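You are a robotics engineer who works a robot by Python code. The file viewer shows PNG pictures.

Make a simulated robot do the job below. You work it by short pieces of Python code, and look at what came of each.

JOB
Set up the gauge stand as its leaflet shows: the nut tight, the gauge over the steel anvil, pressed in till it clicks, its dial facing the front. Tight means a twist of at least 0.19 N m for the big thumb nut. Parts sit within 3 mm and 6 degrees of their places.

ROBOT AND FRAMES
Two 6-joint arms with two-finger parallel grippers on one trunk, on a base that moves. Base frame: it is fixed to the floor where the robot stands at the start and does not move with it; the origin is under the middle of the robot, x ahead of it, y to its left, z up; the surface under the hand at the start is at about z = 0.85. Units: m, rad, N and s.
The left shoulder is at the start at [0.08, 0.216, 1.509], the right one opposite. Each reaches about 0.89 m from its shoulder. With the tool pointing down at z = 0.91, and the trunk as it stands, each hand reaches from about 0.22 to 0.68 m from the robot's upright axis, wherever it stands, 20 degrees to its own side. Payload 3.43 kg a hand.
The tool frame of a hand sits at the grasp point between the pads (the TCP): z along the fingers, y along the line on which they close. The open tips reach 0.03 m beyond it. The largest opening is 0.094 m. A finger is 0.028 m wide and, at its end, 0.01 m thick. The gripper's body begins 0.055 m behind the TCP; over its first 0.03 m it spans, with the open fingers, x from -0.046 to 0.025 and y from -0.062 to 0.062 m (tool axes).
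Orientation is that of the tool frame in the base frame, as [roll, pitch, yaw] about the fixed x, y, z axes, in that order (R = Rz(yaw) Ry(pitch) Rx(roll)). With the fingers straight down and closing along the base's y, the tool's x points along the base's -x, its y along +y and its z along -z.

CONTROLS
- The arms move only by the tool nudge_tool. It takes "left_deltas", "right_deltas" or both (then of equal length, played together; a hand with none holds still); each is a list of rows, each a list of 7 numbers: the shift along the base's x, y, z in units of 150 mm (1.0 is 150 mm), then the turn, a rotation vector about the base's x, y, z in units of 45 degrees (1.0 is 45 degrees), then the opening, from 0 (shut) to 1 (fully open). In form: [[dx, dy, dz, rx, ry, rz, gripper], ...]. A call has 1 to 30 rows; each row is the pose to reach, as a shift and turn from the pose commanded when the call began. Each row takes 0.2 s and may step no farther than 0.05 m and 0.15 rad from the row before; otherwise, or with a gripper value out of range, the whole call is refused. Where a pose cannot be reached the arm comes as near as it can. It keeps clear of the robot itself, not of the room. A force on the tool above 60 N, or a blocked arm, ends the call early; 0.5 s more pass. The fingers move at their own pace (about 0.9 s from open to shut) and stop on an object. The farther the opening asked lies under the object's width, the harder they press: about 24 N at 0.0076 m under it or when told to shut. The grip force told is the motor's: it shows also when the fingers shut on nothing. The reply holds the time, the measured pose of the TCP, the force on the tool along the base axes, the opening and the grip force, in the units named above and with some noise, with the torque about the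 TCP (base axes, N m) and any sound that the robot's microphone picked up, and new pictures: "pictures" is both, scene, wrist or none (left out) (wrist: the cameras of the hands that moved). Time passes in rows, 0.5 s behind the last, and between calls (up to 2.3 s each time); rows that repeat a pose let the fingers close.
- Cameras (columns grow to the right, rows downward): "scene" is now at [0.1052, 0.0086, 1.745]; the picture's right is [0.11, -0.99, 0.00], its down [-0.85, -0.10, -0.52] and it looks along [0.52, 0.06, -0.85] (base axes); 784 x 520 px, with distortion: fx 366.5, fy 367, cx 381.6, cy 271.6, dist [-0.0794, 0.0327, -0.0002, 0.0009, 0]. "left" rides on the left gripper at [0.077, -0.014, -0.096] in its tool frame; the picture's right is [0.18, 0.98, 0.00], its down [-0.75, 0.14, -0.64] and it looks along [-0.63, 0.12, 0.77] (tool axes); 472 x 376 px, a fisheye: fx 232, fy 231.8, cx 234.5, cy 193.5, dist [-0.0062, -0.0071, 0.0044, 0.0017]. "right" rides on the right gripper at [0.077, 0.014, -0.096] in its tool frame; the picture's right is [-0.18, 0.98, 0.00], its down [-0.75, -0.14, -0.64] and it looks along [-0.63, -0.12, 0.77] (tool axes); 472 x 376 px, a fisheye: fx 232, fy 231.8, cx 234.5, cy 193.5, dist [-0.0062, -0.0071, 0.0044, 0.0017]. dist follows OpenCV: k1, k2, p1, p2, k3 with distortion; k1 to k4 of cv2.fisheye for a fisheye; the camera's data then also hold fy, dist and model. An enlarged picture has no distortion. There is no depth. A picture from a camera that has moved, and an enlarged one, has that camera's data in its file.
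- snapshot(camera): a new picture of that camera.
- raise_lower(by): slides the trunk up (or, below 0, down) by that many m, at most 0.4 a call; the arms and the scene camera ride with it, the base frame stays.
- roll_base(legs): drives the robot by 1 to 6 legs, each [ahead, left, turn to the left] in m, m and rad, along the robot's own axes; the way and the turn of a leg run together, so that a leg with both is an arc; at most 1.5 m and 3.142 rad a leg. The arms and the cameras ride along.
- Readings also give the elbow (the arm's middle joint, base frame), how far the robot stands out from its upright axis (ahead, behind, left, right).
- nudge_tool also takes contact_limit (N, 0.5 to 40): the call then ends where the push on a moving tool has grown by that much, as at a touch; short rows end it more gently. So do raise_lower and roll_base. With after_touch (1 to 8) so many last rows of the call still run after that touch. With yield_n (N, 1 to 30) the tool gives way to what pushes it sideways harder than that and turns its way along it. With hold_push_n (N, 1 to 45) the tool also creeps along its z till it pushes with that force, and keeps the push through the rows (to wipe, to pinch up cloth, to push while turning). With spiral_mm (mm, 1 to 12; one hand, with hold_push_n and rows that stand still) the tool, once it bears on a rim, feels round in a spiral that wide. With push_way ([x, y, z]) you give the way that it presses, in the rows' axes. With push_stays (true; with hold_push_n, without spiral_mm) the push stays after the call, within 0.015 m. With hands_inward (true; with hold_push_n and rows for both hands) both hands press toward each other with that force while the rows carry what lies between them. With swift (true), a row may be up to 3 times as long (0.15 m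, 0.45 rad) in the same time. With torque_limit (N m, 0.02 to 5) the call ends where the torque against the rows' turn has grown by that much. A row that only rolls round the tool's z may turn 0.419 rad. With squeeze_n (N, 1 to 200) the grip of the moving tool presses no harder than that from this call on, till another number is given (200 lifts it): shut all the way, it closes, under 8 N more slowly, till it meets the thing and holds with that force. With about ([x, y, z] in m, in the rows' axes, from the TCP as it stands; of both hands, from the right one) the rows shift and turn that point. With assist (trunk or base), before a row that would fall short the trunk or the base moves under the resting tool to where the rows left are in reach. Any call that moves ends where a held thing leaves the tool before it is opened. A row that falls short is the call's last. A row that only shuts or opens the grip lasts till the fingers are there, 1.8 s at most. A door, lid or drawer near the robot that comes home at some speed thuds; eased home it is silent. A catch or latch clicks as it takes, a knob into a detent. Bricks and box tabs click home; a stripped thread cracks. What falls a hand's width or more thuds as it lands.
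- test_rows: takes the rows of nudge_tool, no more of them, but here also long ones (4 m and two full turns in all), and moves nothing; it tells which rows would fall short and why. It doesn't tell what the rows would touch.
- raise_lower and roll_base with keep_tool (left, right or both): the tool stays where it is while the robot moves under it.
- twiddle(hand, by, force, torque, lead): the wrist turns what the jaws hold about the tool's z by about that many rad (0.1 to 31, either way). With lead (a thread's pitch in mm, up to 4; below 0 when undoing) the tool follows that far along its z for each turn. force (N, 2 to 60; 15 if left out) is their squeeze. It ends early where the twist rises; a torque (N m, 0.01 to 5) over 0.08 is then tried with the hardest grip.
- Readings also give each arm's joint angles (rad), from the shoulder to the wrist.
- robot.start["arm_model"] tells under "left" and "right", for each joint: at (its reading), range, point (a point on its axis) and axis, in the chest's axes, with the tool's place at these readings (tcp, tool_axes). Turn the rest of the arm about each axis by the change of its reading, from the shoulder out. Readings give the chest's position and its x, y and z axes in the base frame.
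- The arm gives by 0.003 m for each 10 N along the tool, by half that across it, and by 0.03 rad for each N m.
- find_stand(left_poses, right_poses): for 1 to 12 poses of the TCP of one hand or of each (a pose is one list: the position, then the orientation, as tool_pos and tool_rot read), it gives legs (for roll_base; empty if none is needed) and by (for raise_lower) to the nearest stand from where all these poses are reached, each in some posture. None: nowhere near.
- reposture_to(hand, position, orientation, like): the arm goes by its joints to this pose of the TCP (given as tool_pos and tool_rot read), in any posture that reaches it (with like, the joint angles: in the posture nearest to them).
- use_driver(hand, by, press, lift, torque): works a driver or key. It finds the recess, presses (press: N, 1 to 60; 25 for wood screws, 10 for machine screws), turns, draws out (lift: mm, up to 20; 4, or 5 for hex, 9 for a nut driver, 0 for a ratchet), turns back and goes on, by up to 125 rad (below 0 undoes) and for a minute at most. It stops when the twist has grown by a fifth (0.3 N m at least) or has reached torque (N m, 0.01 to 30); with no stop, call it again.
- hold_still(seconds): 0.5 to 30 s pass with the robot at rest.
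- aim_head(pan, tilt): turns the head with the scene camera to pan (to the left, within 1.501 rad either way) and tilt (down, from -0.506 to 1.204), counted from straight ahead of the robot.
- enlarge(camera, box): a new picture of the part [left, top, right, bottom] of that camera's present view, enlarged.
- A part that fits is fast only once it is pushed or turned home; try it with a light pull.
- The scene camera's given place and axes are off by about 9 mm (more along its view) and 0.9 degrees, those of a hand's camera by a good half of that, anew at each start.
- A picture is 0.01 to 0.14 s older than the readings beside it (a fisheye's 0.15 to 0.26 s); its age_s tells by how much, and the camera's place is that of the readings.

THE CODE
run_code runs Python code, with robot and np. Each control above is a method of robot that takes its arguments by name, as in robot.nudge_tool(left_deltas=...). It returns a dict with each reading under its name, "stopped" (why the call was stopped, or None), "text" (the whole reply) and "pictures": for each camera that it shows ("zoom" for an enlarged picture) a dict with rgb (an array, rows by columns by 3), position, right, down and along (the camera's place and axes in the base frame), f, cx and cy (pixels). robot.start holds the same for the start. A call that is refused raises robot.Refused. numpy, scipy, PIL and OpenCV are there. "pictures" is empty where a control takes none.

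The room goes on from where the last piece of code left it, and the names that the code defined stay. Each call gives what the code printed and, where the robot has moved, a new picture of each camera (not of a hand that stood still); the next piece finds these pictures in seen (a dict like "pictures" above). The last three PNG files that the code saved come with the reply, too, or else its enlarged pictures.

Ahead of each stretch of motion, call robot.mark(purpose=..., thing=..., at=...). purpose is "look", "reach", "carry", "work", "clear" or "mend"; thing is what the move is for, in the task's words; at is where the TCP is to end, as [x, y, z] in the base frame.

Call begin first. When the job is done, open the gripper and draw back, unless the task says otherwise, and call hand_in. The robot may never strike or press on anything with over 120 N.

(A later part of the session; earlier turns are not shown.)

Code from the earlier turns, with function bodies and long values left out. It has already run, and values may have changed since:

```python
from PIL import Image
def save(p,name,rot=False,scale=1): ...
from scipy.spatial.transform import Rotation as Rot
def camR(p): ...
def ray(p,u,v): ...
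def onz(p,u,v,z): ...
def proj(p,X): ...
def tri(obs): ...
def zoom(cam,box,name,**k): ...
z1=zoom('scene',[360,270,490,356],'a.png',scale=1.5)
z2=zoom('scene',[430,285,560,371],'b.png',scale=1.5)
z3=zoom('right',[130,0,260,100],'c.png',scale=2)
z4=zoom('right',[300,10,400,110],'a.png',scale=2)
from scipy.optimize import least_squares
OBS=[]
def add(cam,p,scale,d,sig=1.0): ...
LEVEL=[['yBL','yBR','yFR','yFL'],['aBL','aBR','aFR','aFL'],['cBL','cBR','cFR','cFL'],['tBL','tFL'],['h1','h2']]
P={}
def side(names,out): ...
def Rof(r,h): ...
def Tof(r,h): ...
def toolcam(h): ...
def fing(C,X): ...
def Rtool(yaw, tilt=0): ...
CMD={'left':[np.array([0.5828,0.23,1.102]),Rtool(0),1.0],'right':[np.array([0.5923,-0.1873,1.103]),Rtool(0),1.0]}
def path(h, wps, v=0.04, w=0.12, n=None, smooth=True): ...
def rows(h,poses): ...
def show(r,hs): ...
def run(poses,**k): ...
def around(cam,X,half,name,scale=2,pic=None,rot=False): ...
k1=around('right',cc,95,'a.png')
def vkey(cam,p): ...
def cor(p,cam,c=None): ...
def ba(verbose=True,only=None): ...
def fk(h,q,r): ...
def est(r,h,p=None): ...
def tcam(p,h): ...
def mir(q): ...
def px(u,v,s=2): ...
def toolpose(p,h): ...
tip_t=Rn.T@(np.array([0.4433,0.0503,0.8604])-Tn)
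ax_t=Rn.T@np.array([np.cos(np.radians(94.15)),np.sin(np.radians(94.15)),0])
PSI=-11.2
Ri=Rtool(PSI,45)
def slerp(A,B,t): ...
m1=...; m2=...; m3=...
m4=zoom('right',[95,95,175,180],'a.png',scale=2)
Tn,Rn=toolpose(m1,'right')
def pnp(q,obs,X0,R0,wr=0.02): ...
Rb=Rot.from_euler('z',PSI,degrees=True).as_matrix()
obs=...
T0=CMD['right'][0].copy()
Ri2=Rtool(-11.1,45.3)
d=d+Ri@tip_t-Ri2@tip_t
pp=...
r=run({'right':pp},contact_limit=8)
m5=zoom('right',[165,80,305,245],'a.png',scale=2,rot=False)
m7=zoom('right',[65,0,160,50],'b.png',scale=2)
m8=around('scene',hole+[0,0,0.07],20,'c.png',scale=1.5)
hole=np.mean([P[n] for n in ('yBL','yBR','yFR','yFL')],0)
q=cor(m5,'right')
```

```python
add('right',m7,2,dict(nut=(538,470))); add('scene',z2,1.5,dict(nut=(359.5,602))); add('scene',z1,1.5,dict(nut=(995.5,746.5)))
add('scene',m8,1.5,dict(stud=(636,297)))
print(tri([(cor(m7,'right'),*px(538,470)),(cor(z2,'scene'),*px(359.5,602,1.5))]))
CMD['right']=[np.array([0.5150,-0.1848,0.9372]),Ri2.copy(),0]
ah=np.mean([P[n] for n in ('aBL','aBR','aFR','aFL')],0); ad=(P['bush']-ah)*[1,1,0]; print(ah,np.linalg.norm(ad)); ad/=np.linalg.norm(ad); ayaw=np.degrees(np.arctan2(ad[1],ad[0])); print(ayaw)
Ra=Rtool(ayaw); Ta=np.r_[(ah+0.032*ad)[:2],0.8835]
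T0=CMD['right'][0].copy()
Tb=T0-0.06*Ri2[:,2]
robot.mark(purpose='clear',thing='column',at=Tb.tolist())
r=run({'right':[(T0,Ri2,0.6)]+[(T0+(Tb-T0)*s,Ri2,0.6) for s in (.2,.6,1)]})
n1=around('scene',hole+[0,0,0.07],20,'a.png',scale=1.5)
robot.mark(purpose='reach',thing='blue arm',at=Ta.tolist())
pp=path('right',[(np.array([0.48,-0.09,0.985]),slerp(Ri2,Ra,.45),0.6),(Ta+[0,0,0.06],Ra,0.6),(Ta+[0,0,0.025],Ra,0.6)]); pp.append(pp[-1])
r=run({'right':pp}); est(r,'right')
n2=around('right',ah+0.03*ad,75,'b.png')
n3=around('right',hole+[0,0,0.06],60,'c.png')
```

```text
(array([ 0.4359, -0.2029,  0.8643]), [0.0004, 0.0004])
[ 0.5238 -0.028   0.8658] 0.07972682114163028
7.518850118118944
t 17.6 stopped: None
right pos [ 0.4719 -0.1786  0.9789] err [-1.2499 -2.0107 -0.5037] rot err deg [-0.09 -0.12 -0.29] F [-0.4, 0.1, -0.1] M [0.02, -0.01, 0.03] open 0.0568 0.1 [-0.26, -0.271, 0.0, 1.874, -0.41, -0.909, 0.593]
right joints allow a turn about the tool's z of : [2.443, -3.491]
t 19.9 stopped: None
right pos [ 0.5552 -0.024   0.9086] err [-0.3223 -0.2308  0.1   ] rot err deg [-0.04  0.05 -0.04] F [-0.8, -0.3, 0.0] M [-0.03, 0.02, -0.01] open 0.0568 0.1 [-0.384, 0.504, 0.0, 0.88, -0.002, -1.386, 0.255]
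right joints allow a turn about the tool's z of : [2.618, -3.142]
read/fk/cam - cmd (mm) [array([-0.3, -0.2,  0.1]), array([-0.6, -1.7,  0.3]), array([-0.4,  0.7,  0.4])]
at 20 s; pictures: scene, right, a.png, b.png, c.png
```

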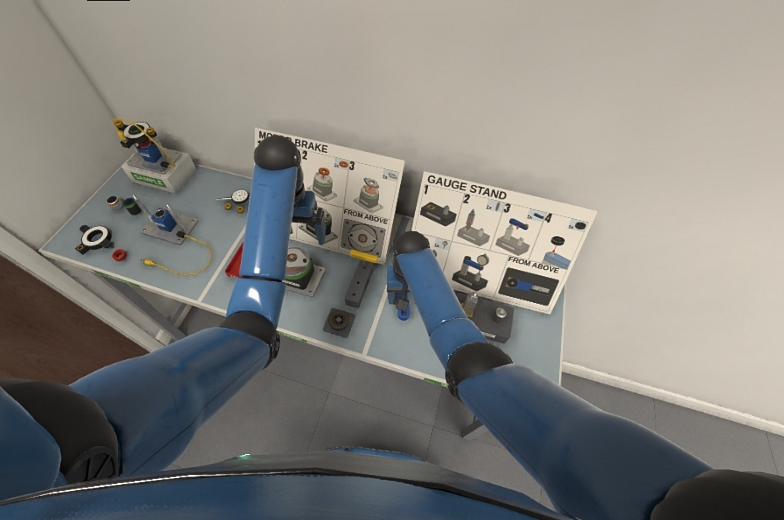

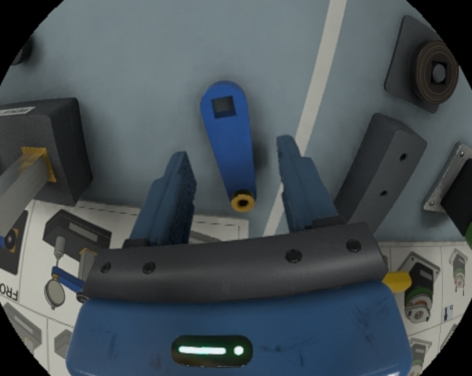

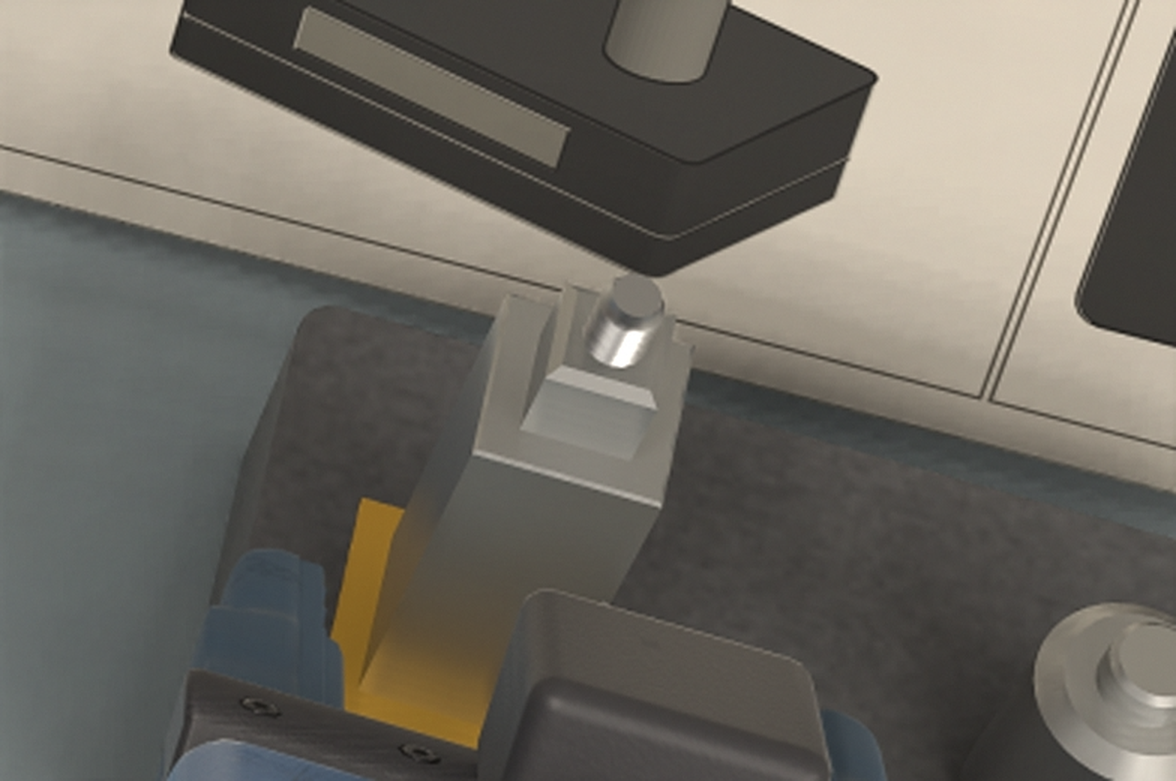

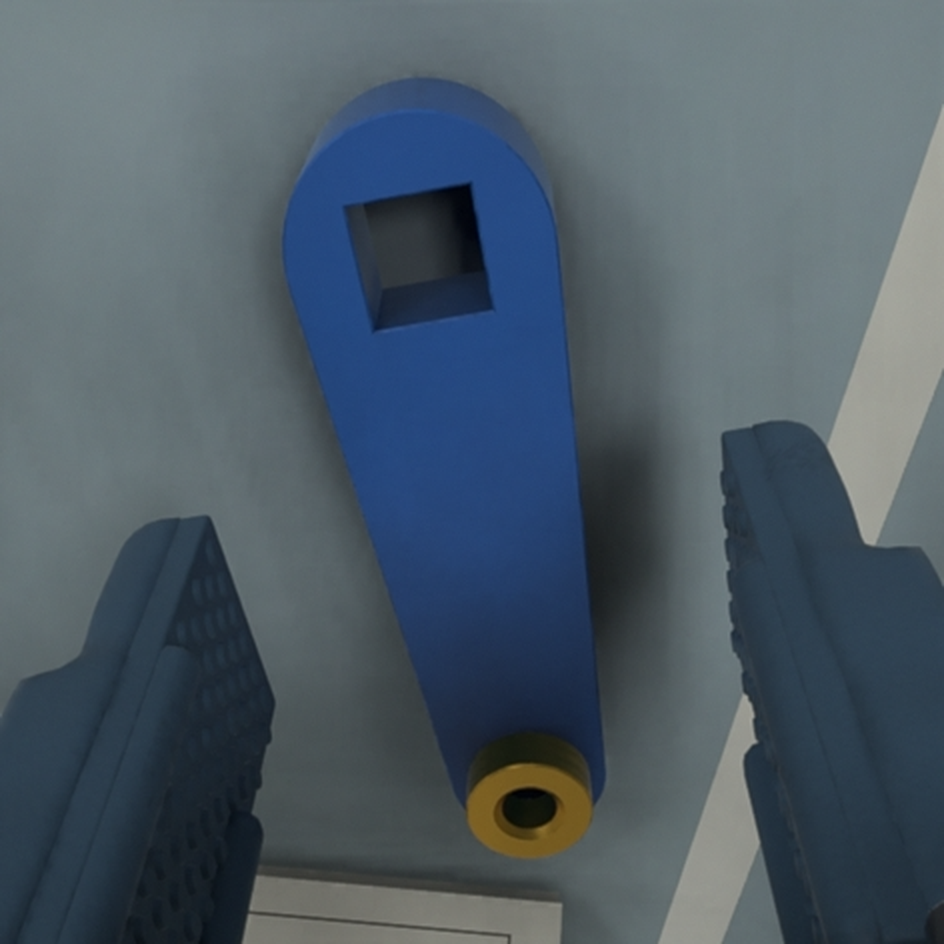

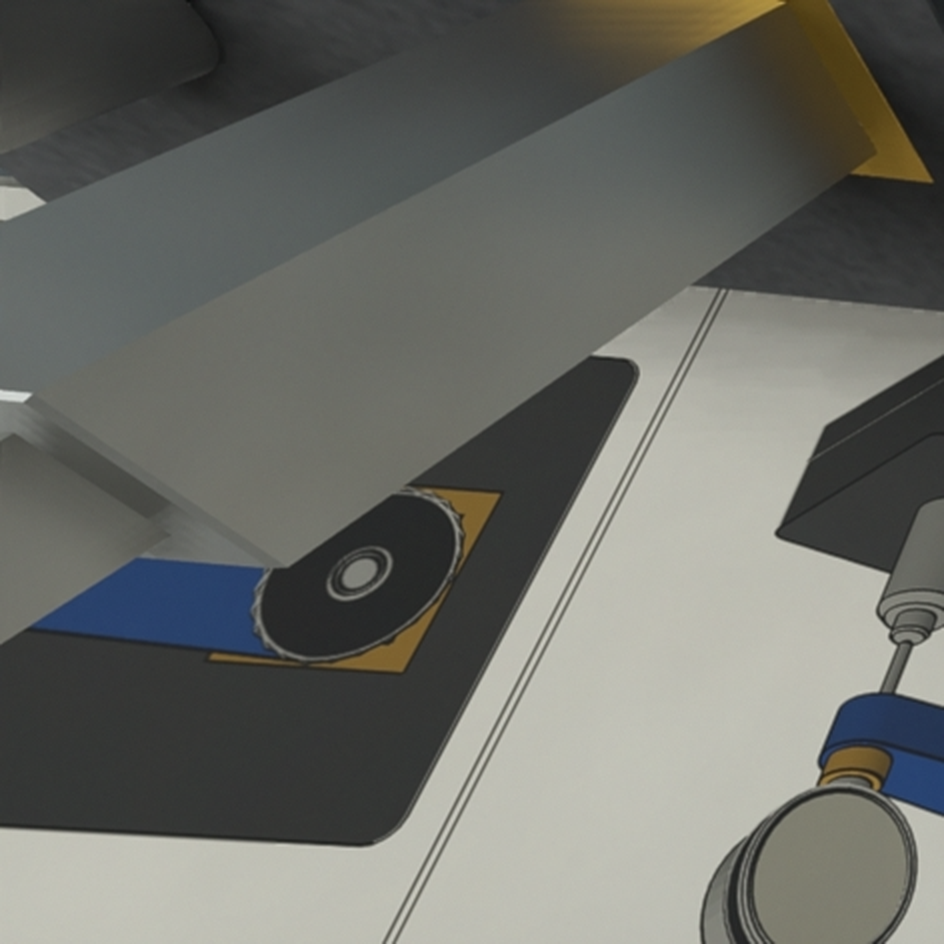

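```python
add('right',n2,2,dict(aFL=(472,182),aFR=(343,206),aBR=(373,332),aBL=(495,309),bush=(530,810),leaf=(562,902)))
add('right',n3,2,dict(yBL=(934,183),kFL=(35,397),kBL=(290,567)),sig=2)
add('scene',n1,1.5,dict(kFL=(472,456),kBL=(506,297),kFR=(661,508),yBL=(362,498)),sig=2)
ba(only=['aFL','aBR','bush','tapeL','kFL','kBL','yBL','nut'])
ah=np.mean([P[n] for n in ('aBL','aBR','aFR','aFL')],0); ad=(P['bush']-ah)*[1,1,0]; ad/=np.linalg.norm(ad); ayaw=np.degrees(np.arctan2(ad[1],ad[0])); print(ah,ayaw)
Tn,Rn=toolpose(n2,'right'); print(Tn,CMD['right'][0],np.degrees(Rot.from_matrix(Rn@Ra.T).as_rotvec()))
Ta=np.r_[(ah+0.030*ad)[:2],P['tapeL'][2]+0.0335]; d=Ta-Tn; print(d)
if np.linalg.norm(d[:2])<0.005:
    T1=CMD['right'][0]+d; Ra=Rtool(ayaw)
    pp=path('right',[(T1,Ra,0.5)],v=0.015); pp+=[(T1,Ra,0.0)]
    r=run({'right':pp}); est(r,'right')
    n4=zoom('right',[165,50,305,205],'a.png',scale=2)
```

```text
scene [ 0.0037  0.001   0.003  -0.002   0.0216 -0.0131] [0.0033 0.003  0.0022 0.0032 0.0035 0.0028]
left [-0.0023  0.003  -0.0015 -0.0038  0.0022 -0.0026] [0.0005 0.0007 0.0007 0.0033 0.0023 0.0024]
right [ 0.0009  0.0011 -0.0034  0.0078 -0.0012 -0.0111] [0.0005 0.0006 0.0007 0.0028 0.0022 0.0024]
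left [0.505  0.2157 1.1989] [ 0.0001 -0.0001  0.0004 -0.0002  0.0003 -0.0001]
right [ 0.3971 -0.1431  0.9837] [ 0.0001 -0.0015  0.0005  0.0005  0.0001  0.0002]
right [ 0.3979 -0.1457  0.9501] [-0.0002 -0.0007 -0.0007  0.0006 -0.0002 -0.0003]
right [ 0.462  -0.0302  1.008 ] [ 0.0008  0.0005 -0.0004 -0.0002  0.0003  0.0007]
right [ 0.477  -0.0188  1.005 ] [ 0.0007  0.0036 -0.005  -0.0009 -0.0002 -0.0001]
right [ 0.5156 -0.1711  1.1986] [-0.0006 -0.0007 -0.0002  0.001   0.0001 -0.001 ]
scene [0.1047 0.0086 1.7451] [ 0.      0.      0.     -0.0001  0.0001 -0.0001]
scene [0.1052 0.0086 1.745 ] [-0.     -0.      0.      0.     -0.0001 -0.0002]
scene [0.1053 0.0086 1.745 ] [-0.     -0.      0.      0.0001 -0.0001  0.    ]
scene [0.1057 0.0084 1.745 ] [ 0.0001  0.     -0.0001 -0.0001  0.0005 -0.    ]
aBR [ 0.5319 -0.0346  0.8653] [0.0007 0.0005 0.0008]
aFL [ 0.5157 -0.022   0.8652] [0.0006 0.0005 0.0008]
bush [ 0.6029 -0.0177  0.8728] [0.0007 0.0005 0.0009]
kBL [ 0.5538 -0.1788  0.9586] [0.0008 0.0007 0.0008]
kFL [ 0.5306 -0.1743  0.9586] [0.0007 0.0007 0.0008]
nut [ 0.4358 -0.2035  0.8629] [0.0008 0.0008 0.0013]
tapeL [0.404  0.0668 0.8495] [0.0007 0.0007 0.0009]
yBL [ 0.5597 -0.1752  0.8897] [0.0007 0.0006 0.0008]
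rms 0.5124496066441655 []
[ 0.5238 -0.0283  0.8652] 7.594280125770755
[ 0.5547 -0.0226  0.9151] [ 0.5555 -0.0238  0.9085] [-0.2353  0.0584 -0.0957]
[-0.0012 -0.0017 -0.0321]
t 21.6 stopped: None
right pos [ 0.5537 -0.0254  0.8798] err [-0.5875  0.0591  3.3896] rot err deg [ 0.09  0.01 -0.05] F [-4.5, -2.5, 10.7] M [-0.01, 0.13, -0.02] open 0.0299 23.8 [-0.382, 0.552, 0.0, 0.698, 0.0, -1.251, 0.248]
right joints allow a turn about the tool's z of : [2.618, -3.142]
read/fk/cam - cmd (mm) [array([-0.6,  0.1,  3.4]), array([-0.9, -0.2,  4. ]), array([-1.5,  1.7,  4. ])]
at 22 s; pictures: scene, right, a.png
```

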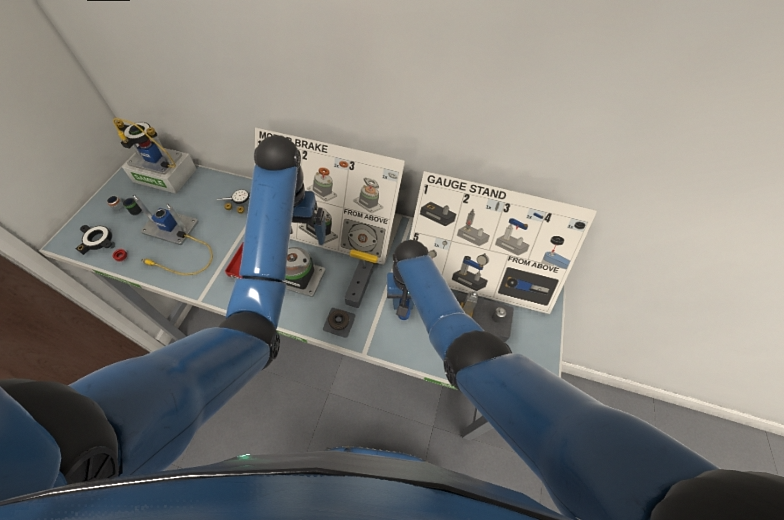

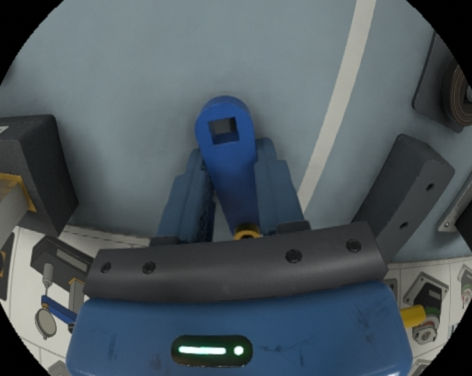

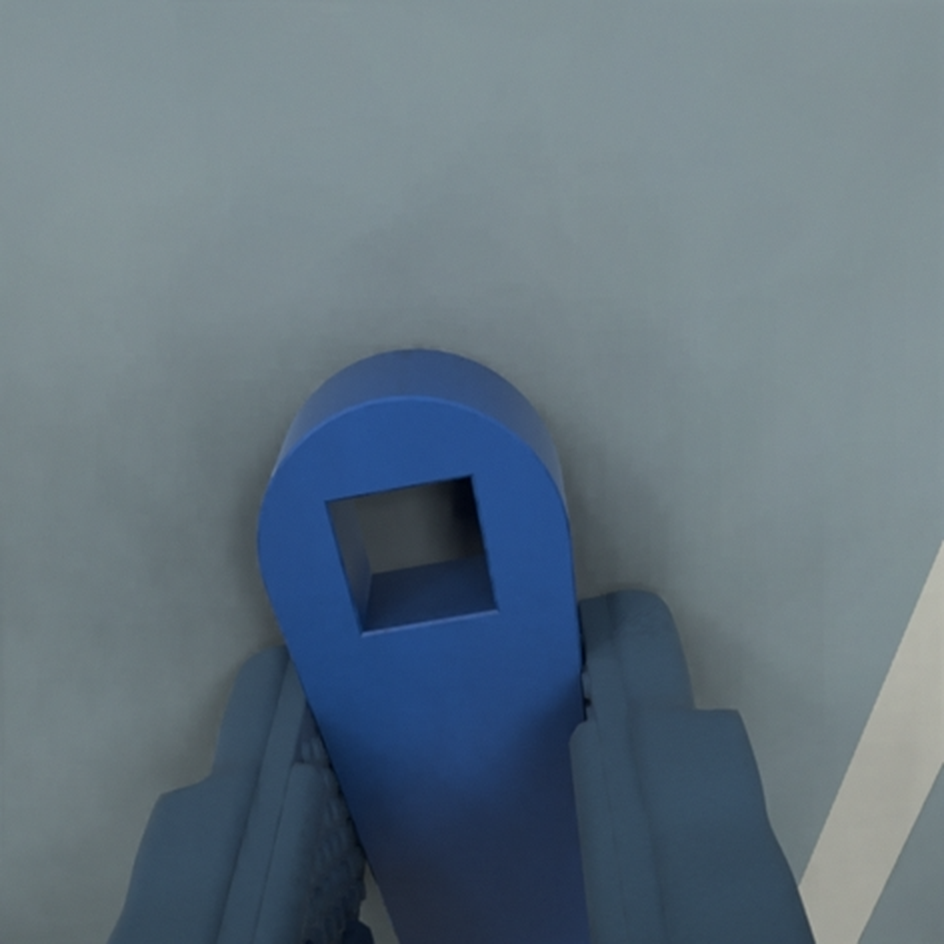

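```python
OBS[:]=[o for o in OBS if vkey(o[0],o[1])!=vkey('right',n2)]
ba(only=['tapeL','yBL','nut','anv'])
t=tcam(n4,'right')
C=np.array([onz(t,*px(*a),0.0147) for a in ((473,475),(325,501),(361,635),(499,610))]); print(C)
ah_t=C.mean(0); e=(C[0]+C[1]-C[2]-C[3]); e2=(C[0]+C[3]-C[1]-C[2]); print(ah_t,np.degrees(np.arctan2(e[1],e[0])),np.degrees(np.arctan2(e2[1],e2[0]))-90)
hole=np.mean([P[n] for n in ('yBL','yBR','yFR','yFL')],0)
o,dd=ray(cor(n1,'scene'),*px(636,297,1.5)); s_=((hole-o)[:2]@dd[:2])/(dd[:2]@dd[:2]); stud=o+s_*dd; print('stud',stud,hole)
PSI=-11.0
Rp=Rtool(PSI-90); Tp=np.r_[(hole-Rp@ah_t)[:2],0.989+0.008+0.0305]
T0=CMD['right'][0].copy()
wp=[(T0+[0,0,0.05],Ra,0),(np.array([0.545,-0.075,1.03]),slerp(Ra,Rp,.35),0),(Tp+[0,0,0.012],Rp,0),(Tp,Rp,0)]
pp=path('right',wp); pp+=[pp[-1]]*2
tr=robot.test_rows(right_deltas=rows('right',pp))['text']; print(len(pp),tr)
if 'every row is in reach' in tr:
    robot.mark(purpose='carry',thing='blue arm',at=(Tp-[0,0,0.037]).tolist())
    r=run({'right':pp}); est(r,'right')
    n5=zoom('right',[165,50,305,205],'a.png',scale=2)
    n6=around('scene',hole+[0,-.02,0.1],30,'b.png',scale=1.5)
```

```text
scene [ 0.0035  0.0008  0.0029 -0.0016  0.0216 -0.0127] [0.0034 0.0032 0.0022 0.0034 0.0036 0.0028]
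left [-0.0021  0.0029 -0.0016 -0.0051  0.0011 -0.0029] [0.0005 0.0007 0.0007 0.0035 0.0025 0.0024]
right [ 0.0004  0.0009 -0.0029  0.0082  0.0016 -0.0096] [0.0005 0.0007 0.0007 0.0033 0.0024 0.0025]
left [0.505  0.2157 1.1989] [ 0.0002 -0.      0.0003 -0.0003  0.0003 -0.0001]
right [ 0.3971 -0.1431  0.9837] [ 0.0004 -0.0009  0.0003  0.0003  0.0001  0.0003]
right [ 0.3979 -0.1457  0.9501] [ 0.0001  0.     -0.0011  0.0002 -0.     -0.0002]
right [ 0.462  -0.0302  1.008 ] [ 0.001   0.0003 -0.0012 -0.0002  0.0005  0.0001]
right [ 0.5156 -0.1711  1.1986] [-0.0007 -0.0004 -0.0004  0.0009 -0.0001 -0.0007]
scene [0.1047 0.0086 1.7451] [ 0.      0.      0.     -0.0001  0.0001 -0.0001]
scene [0.1052 0.0086 1.745 ] [-0.     -0.      0.      0.0001 -0.     -0.0002]
scene [0.1053 0.0086 1.745 ] [-0.     -0.      0.      0.0001 -0.0001 -0.    ]
scene [0.1057 0.0084 1.745 ] [ 0.0001  0.     -0.     -0.0001  0.0004 -0.    ]
anv [ 0.5252 -0.2666  0.9349] [0.0008 0.0008 0.0008]
nut [ 0.4358 -0.203   0.8641] [0.0009 0.0009 0.0013]
tapeL [0.4045 0.0671 0.8499] [0.0007 0.0007 0.0009]
yBL [ 0.5598 -0.1749  0.8903] [0.0007 0.0006 0.0008]
rms 0.4928874467550673 []
[[ 0.0363  0.0073  0.0147]
 [ 0.0363 -0.0075  0.0147]
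 [ 0.0216 -0.0074  0.0147]
 [ 0.0219  0.0075  0.0147]]
[ 0.029  -0.      0.0147] -0.5957086401654653 -0.6220843283788611
stud [ 0.5404 -0.1879  0.9865] [ 0.5403 -0.1882  0.8903]
22 every row is in reach
t 26.2 stopped: None
right pos [ 0.5329 -0.216   1.0265] err [-1.8971  0.6759 -1.    ] rot err deg [-0.13 -0.07  0.07] F [0.1, -0.8, -1.5] M [0.03, 0.01, 0.0] open 0.0299 23.9 [0.002, 0.288, 0.0, 1.587, -0.002, -1.874, 1.761]
left_mean force : [0.3, -0.02, 0.12]
right_mean force : [-0.11, 0.34, -0.88]
right joints allow a turn about the tool's z of : [1.222, -4.712]
read/fk/cam - cmd (mm) [array([-1.9,  0.7, -1. ]), array([-2.2, -0.4, -0.8]), array([-2.6,  0.7, -1.2])]
at 26 s; pictures: scene, right, a.png, b.png
```

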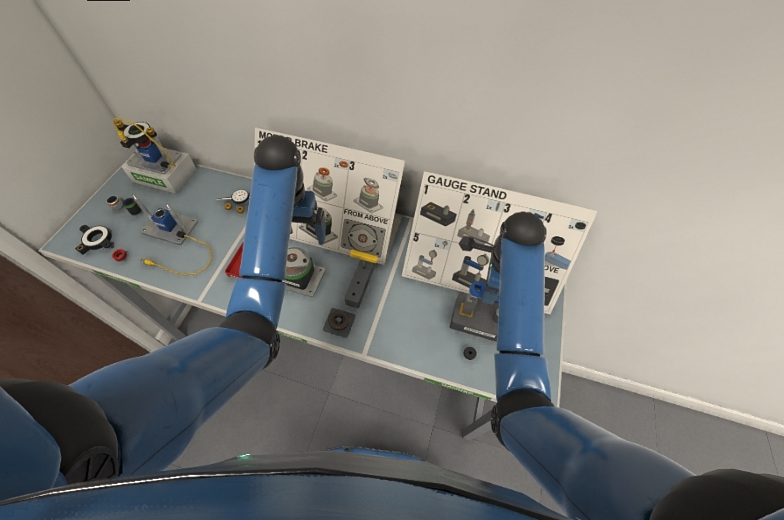

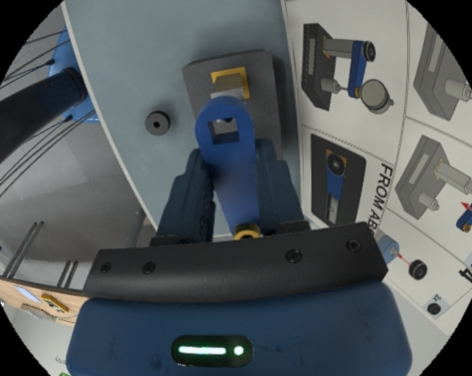

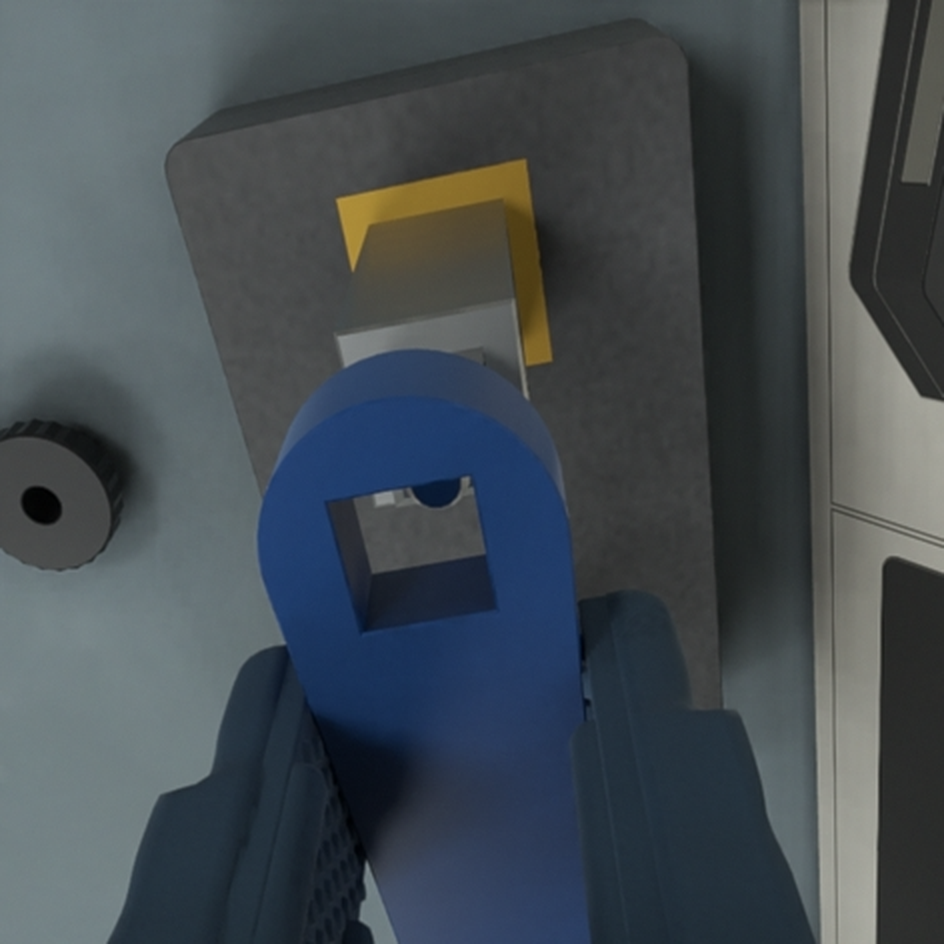

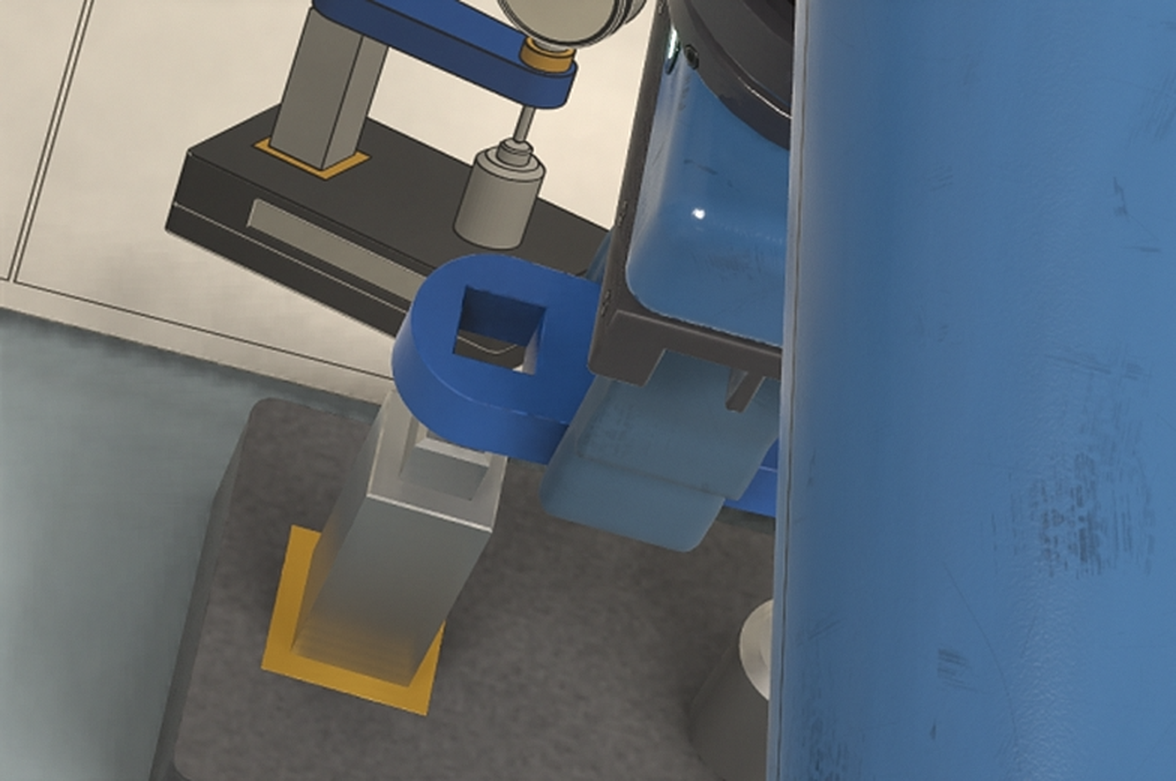

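```python
add('right',n5,2,dict(yBL=(527,159),yFL=(336,198),yBR=(552,361),nut=(41,505),kBL=(515,299),kFL=(335,334),stud=(436,482),bBL=(473,475),bFL=(325,501),bFR=(361,634),bBR=(498,609)))
add('scene',n6,1.5,dict(bBL=(465,286),bBR=(547,308),bFR=(534,376),bFL=(452,353),yBL=(292,526),yFL=(262,668),yFR=(426,715),kFL=(366,496),kFR=(492,531)))
LEVEL.append(['bBL','bBR','bFR','bFL'])
OBS[:]=[o for o in OBS if o[2]!='kFR']
ba(only=['tapeL','yBL','nut','anv','stud','kBL','kFL','bBL','bBR','bFR','bFL'])
hole=np.mean([P[n] for n in ('yBL','yBR','yFR','yFL')],0); bh=np.mean([P[n] for n in ('bBL','bBR','bFR','bFL')],0)
def yawof(v): return np.degrees(np.arctan2(v[1],v[0]))
print(hole,bh,(P['kBL']+P['kFL'])/2+Rb@[0,-.012,0])
print('arm yaw',yawof(P['bBL']+P['bBR']-P['bFL']-P['bFR']),yawof(P['bBL']-P['bBR']+P['bFL']-P['bFR'])-90,'col',yawof(P['kBL']-P['kFL']),'base',yawof(P['yBL']+P['yBR']-P['yFL']-P['yFR']),yawof(P['anv']-hole)+90)
q=cor(n1,'scene'); print(yawof(onz(q,*px(472,456,1.5),.959)-onz(q,*px(661,508,1.5),.959))-90)
print(toolpose(n5,'right')[0],CMD['right'][0])
```

```text
scene [ 0.0032  0.0028  0.0026  0.0003  0.0221 -0.0108] [0.0026 0.003  0.002  0.0031 0.0028 0.0024]
left [-0.0021  0.003  -0.0018 -0.0044  0.0008 -0.0016] [0.0005 0.0007 0.0007 0.0033 0.0024 0.0023]
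right [ 0.0003  0.0011 -0.0034  0.0105  0.0015 -0.0084] [0.0005 0.0006 0.0006 0.0022 0.002  0.0022]
left [0.505  0.2157 1.1989] [ 0.0001 -0.      0.0002 -0.0003  0.0001 -0.    ]
right [ 0.3971 -0.1431  0.9837] [ 0.0002 -0.0007  0.0002  0.0001 -0.0001  0.0003]
right [ 0.3979 -0.1457  0.9501] [-0.0001  0.0003 -0.0013  0.0003  0.0001 -0.0005]
right [ 0.462  -0.0302  1.008 ] [ 0.0005  0.0003 -0.0009 -0.0002  0.0004  0.0001]
right [ 0.5156 -0.1711  1.1986] [-0.0009 -0.0006 -0.0002  0.0007 -0.0005 -0.0003]
right [ 0.5607 -0.1429  1.1222] [ 0.0006 -0.0008 -0.0007  0.0007  0.0004  0.    ]
scene [0.1047 0.0086 1.7451] [ 0.      0.0001  0.     -0.0002  0.     -0.0001]
scene [0.1051 0.0086 1.745 ] [ 0.     -0.     -0.      0.      0.0001 -0.    ]
scene [0.1052 0.0086 1.745 ] [-0.0001 -0.      0.     -0.0001 -0.0001 -0.0003]
scene [0.1052 0.0088 1.745 ] [-0.0001  0.0001  0.0001  0.0003  0.0001  0.    ]
scene [0.1053 0.0086 1.745 ] [ 0.0001 -0.0001 -0.0001  0.     -0.      0.0001]
scene [0.1057 0.0084 1.745 ] [ 0.0001  0.     -0.     -0.      0.0004 -0.    ]
anv [ 0.5243 -0.2666  0.9349] [0.0006 0.0007 0.0008]
bBL [ 0.547  -0.1806  1.0109] [0.0006 0.0006 0.0009]
bBR [ 0.5443 -0.195   1.0108] [0.0006 0.0006 0.0009]
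bFL [ 0.5326 -0.1778  1.011 ] [0.0006 0.0006 0.0009]
bFR [ 0.5298 -0.1924  1.011 ] [0.0006 0.0006 0.0009]
kBL [ 0.5534 -0.1792  0.9589] [0.0006 0.0005 0.001 ]
kFL [ 0.53   -0.1744  0.9594] [0.0006 0.0005 0.0009]
nut [ 0.4345 -0.2024  0.8653] [0.0006 0.0006 0.0009]
stud [ 0.5394 -0.1883  0.9865] [0.0007 0.001  0.0027]
tapeL [0.404  0.0673 0.8504] [0.0007 0.0007 0.0009]
yBL [ 0.559  -0.1749  0.8904] [0.0006 0.0005 0.0008]
rms 0.5123160126858749 []
[ 0.5394 -0.1882  0.8904] [ 0.5384 -0.1865  1.0109] [ 0.5394 -0.1885  0.9591]
arm yaw -10.763342515612413 -10.657161225032539 col -11.552929245548395 base -10.865156072648922 -10.8729748897388
-10.56571463499344
[ 0.533  -0.215   1.0263] [ 0.5348 -0.2167  1.0275]
at 26 s; pictures: none, as the robot has not moved
```

```python
PSI=-10.9; Rb=Rot.from_euler('z',PSI,degrees=True).as_matrix()
T0=CMD['right'][0].copy(); d=np.array([0.001,-0.0018,0]); Rp2=Rtool(-101.2); d=d+Rp@ah_t-Rp2@ah_t
pp=[(T0+d*0.6+[0,0,-.003],Rp2,0)]+[(T0+d+[0,0,-z],Rp2,0) for z in (.008,.013,.017,.020,.022,.0245,.0275,.031,.034,.036,.038,.040,.0415)]
r=run({'right':pp},contact_limit=7); print(est(r,'right'))
n7=zoom('right',[165,50,305,205],'a.png',scale=2)
n8=around('scene',hole+[0,-.02,0.1],30,'b.png',scale=1.5)
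```

```text
t 29.7 stopped: stopped in row 14 (right hand): the force on the tool changed by as much as was asked; the commanded pose now lies on the row's line, as far along as the tool got
right pos [ 0.5361 -0.2189  0.9895] err [0. 0. 0.] rot err deg [0. 0. 0.] F [-2.1, -1.1, 1.6] M [0.08, 0.06, 0.03] open 0.0299 24.0 [0.005, 0.286, 0.0, 1.477, 0.0, -1.765, 1.756]
right joints allow a turn about the tool's z of : [1.222, -4.712]
stopped in row 14 (right hand) : the force on the tool changed by as much as was asked; the commanded pose now lies on the row's line, as far along as the tool got
read/fk/cam - cmd (mm) [array([0., 0., 0.]), array([-0.2,  0.7,  1.6]), array([-0.2,  1.2,  0.6])]
[ 0.536  -0.2183  0.9902]
at 30 s; pictures: scene, right, a.png, b.png
```

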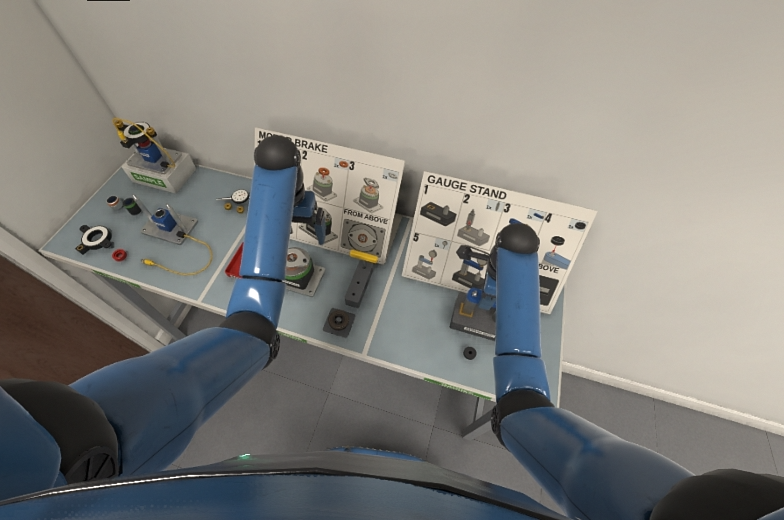

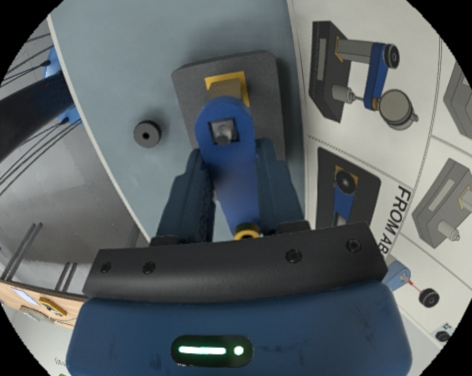

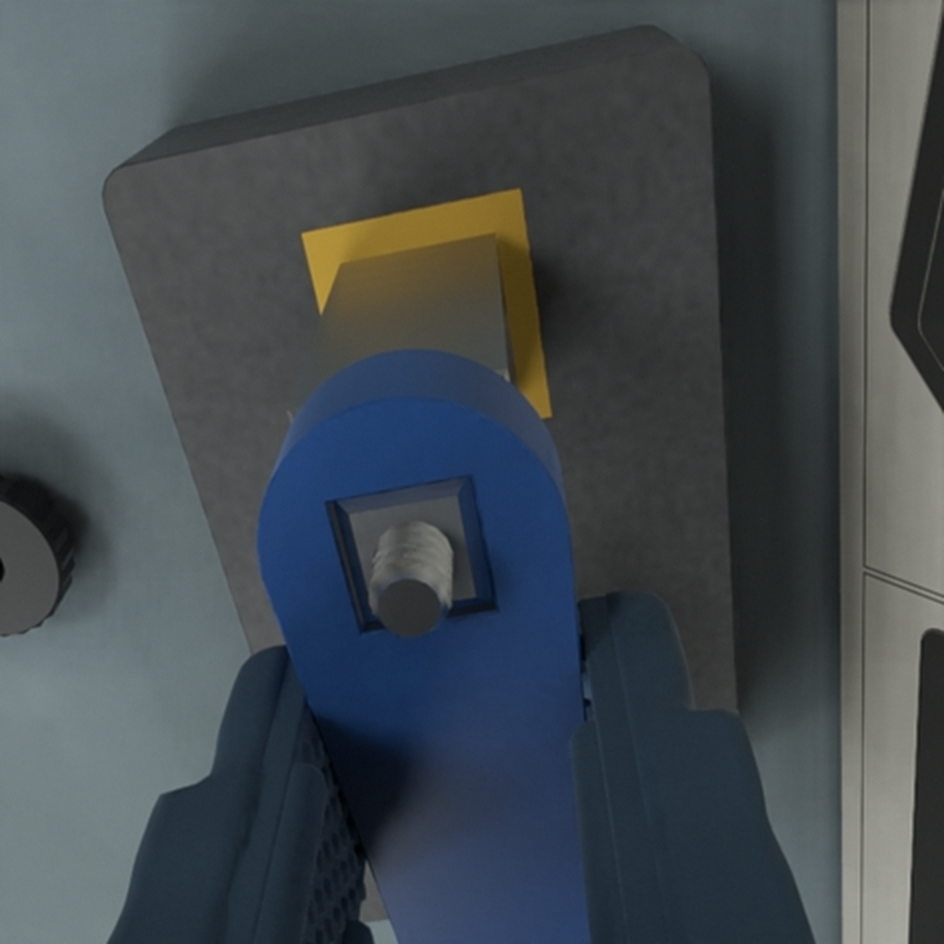

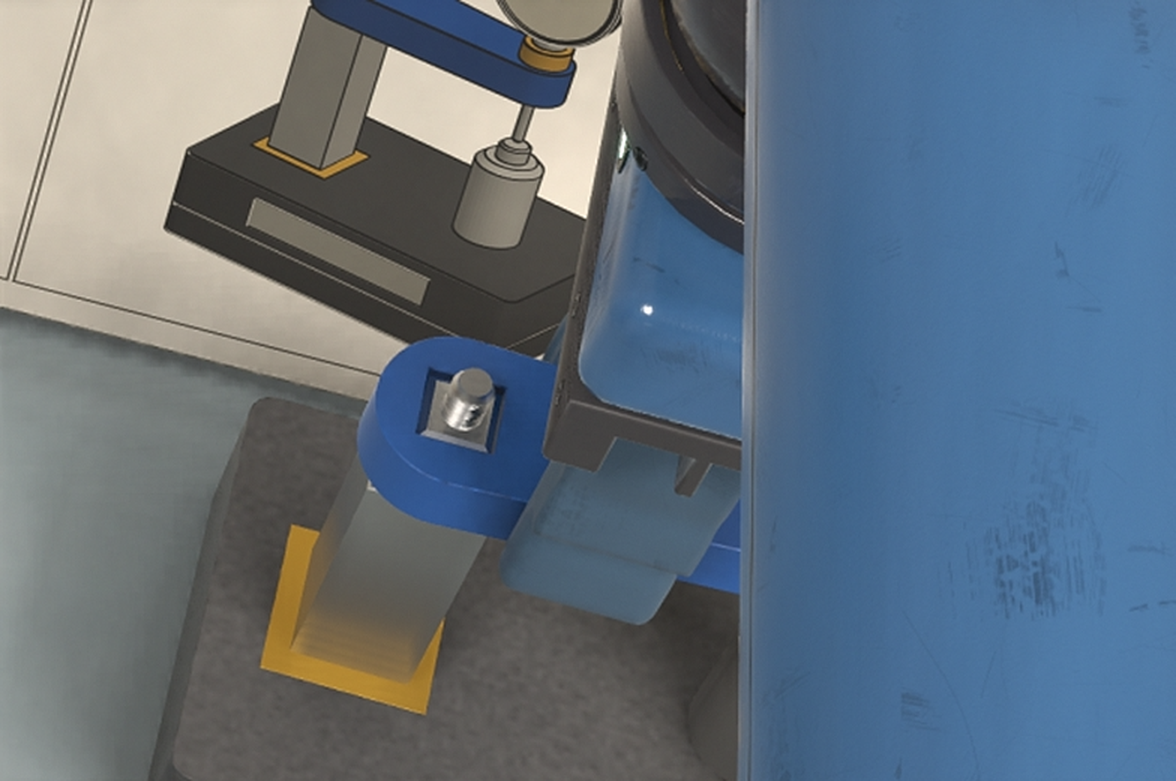

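```python
def crop(p,box,s): 
    im=Image.fromarray(p['rgb']).crop(box); return im.resize((im.width*s,im.height*s),Image.BICUBIC)
crop(z1,(315,400,365,440),12).save('c1.png'); crop(k1,(220,370,260,410),12).save('c2.png'); crop(z4,(58,12,108,52),12).save('c3.png'); side(['c1.png','c2.png','c3.png'],'a.png')
add('right',n7,2,dict(yBL=(521,188),yFL=(302,233),yBR=(552,416),stud=(410,608)))
add('scene',n8,1.5,dict(stud=(473,383),yBL=(291,525),yFL=(261,667),yFR=(425,714)))
OBS[:]=[o for o in OBS if not (o[2]=='stud' and o[1] is not n7 and o[1] is not n8)]
import io,contextlib
with contextlib.redirect_stdout(io.StringIO()): ba()
print(P['stud'],P['nut'],toolpose(n7,'right')[0])
CMD['right']=[np.array([0.5365,-0.2185,0.9897]),Rp2.copy(),0]
T0=CMD['right'][0].copy()
robot.mark(purpose='clear',thing='blue arm',at=(T0+[0,0,.04]).tolist())
r=run({'right':[(T0,Rp2,0.58)]+[(T0+[0,0,z],Rp2,0.58) for z in (.012,.04)]})
Rn_=Rtool(PSI); Tn_=np.r_[P['nut'][:2],0.8833]
robot.mark(purpose='reach',thing='thumb nut',at=Tn_.tolist())
pp=path('right',[(np.array([0.455,-0.205,1.03]),slerp(Rp2,Rn_,.45),0.58),(Tn_+[0,0,0.05],Rn_,0.58),(Tn_+[0,0,0.012],Rn_,0.58)]); pp+=[(Tn_+[0,0,0.004],Rn_,0.58),(Tn_,Rn_,0.58),(Tn_,Rn_,0.58)]
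r=run({'right':pp}); est(r,'right')
o1=zoom('right',[165,100,305,230],'b.png',scale=2)
o2=around('scene',hole+[0,-.04,0.08],30,'c.png',scale=1.5)
```

```text
[ 0.5406 -0.1881  0.9877] [ 0.4347 -0.2027  0.8651] [ 0.535  -0.2173  0.9903]
t 31.3 stopped: None
right pos [ 0.5369 -0.219   1.0282] err [ 0.4 -0.5 -1.5] rot err deg [0.06 0.02 0.27] F [1.6, 0.4, 0.0] M [-0.02, 0.01, -0.02] open 0.055 0.0 [0.007, 0.302, 0.0, 1.574, 0.0, -1.876, 1.754]
right joints allow a turn about the tool's z of : [1.222, -4.712]
t 35.3 stopped: None
right pos [ 0.4334 -0.202   0.883 ] err [-1.2675  0.7295 -0.3   ] rot err deg [-0.1  -0.04 -0.02] F [0.9, 0.1, -0.3] M [0.01, 0.0, 0.02] open 0.055 0.0 [-0.038, 0.005, 0.0, 1.501, -0.002, -1.504, 0.229]
right joints allow a turn about the tool's z of : [2.793, -3.142]
read/fk/cam - cmd (mm) [array([-1.3,  0.7, -0.3]), array([-1.4, -0.1,  0.8]), array([-1.9,  0.5, -0.2])]
at 35 s; pictures: scene, right, a.png, b.png, c.png
```

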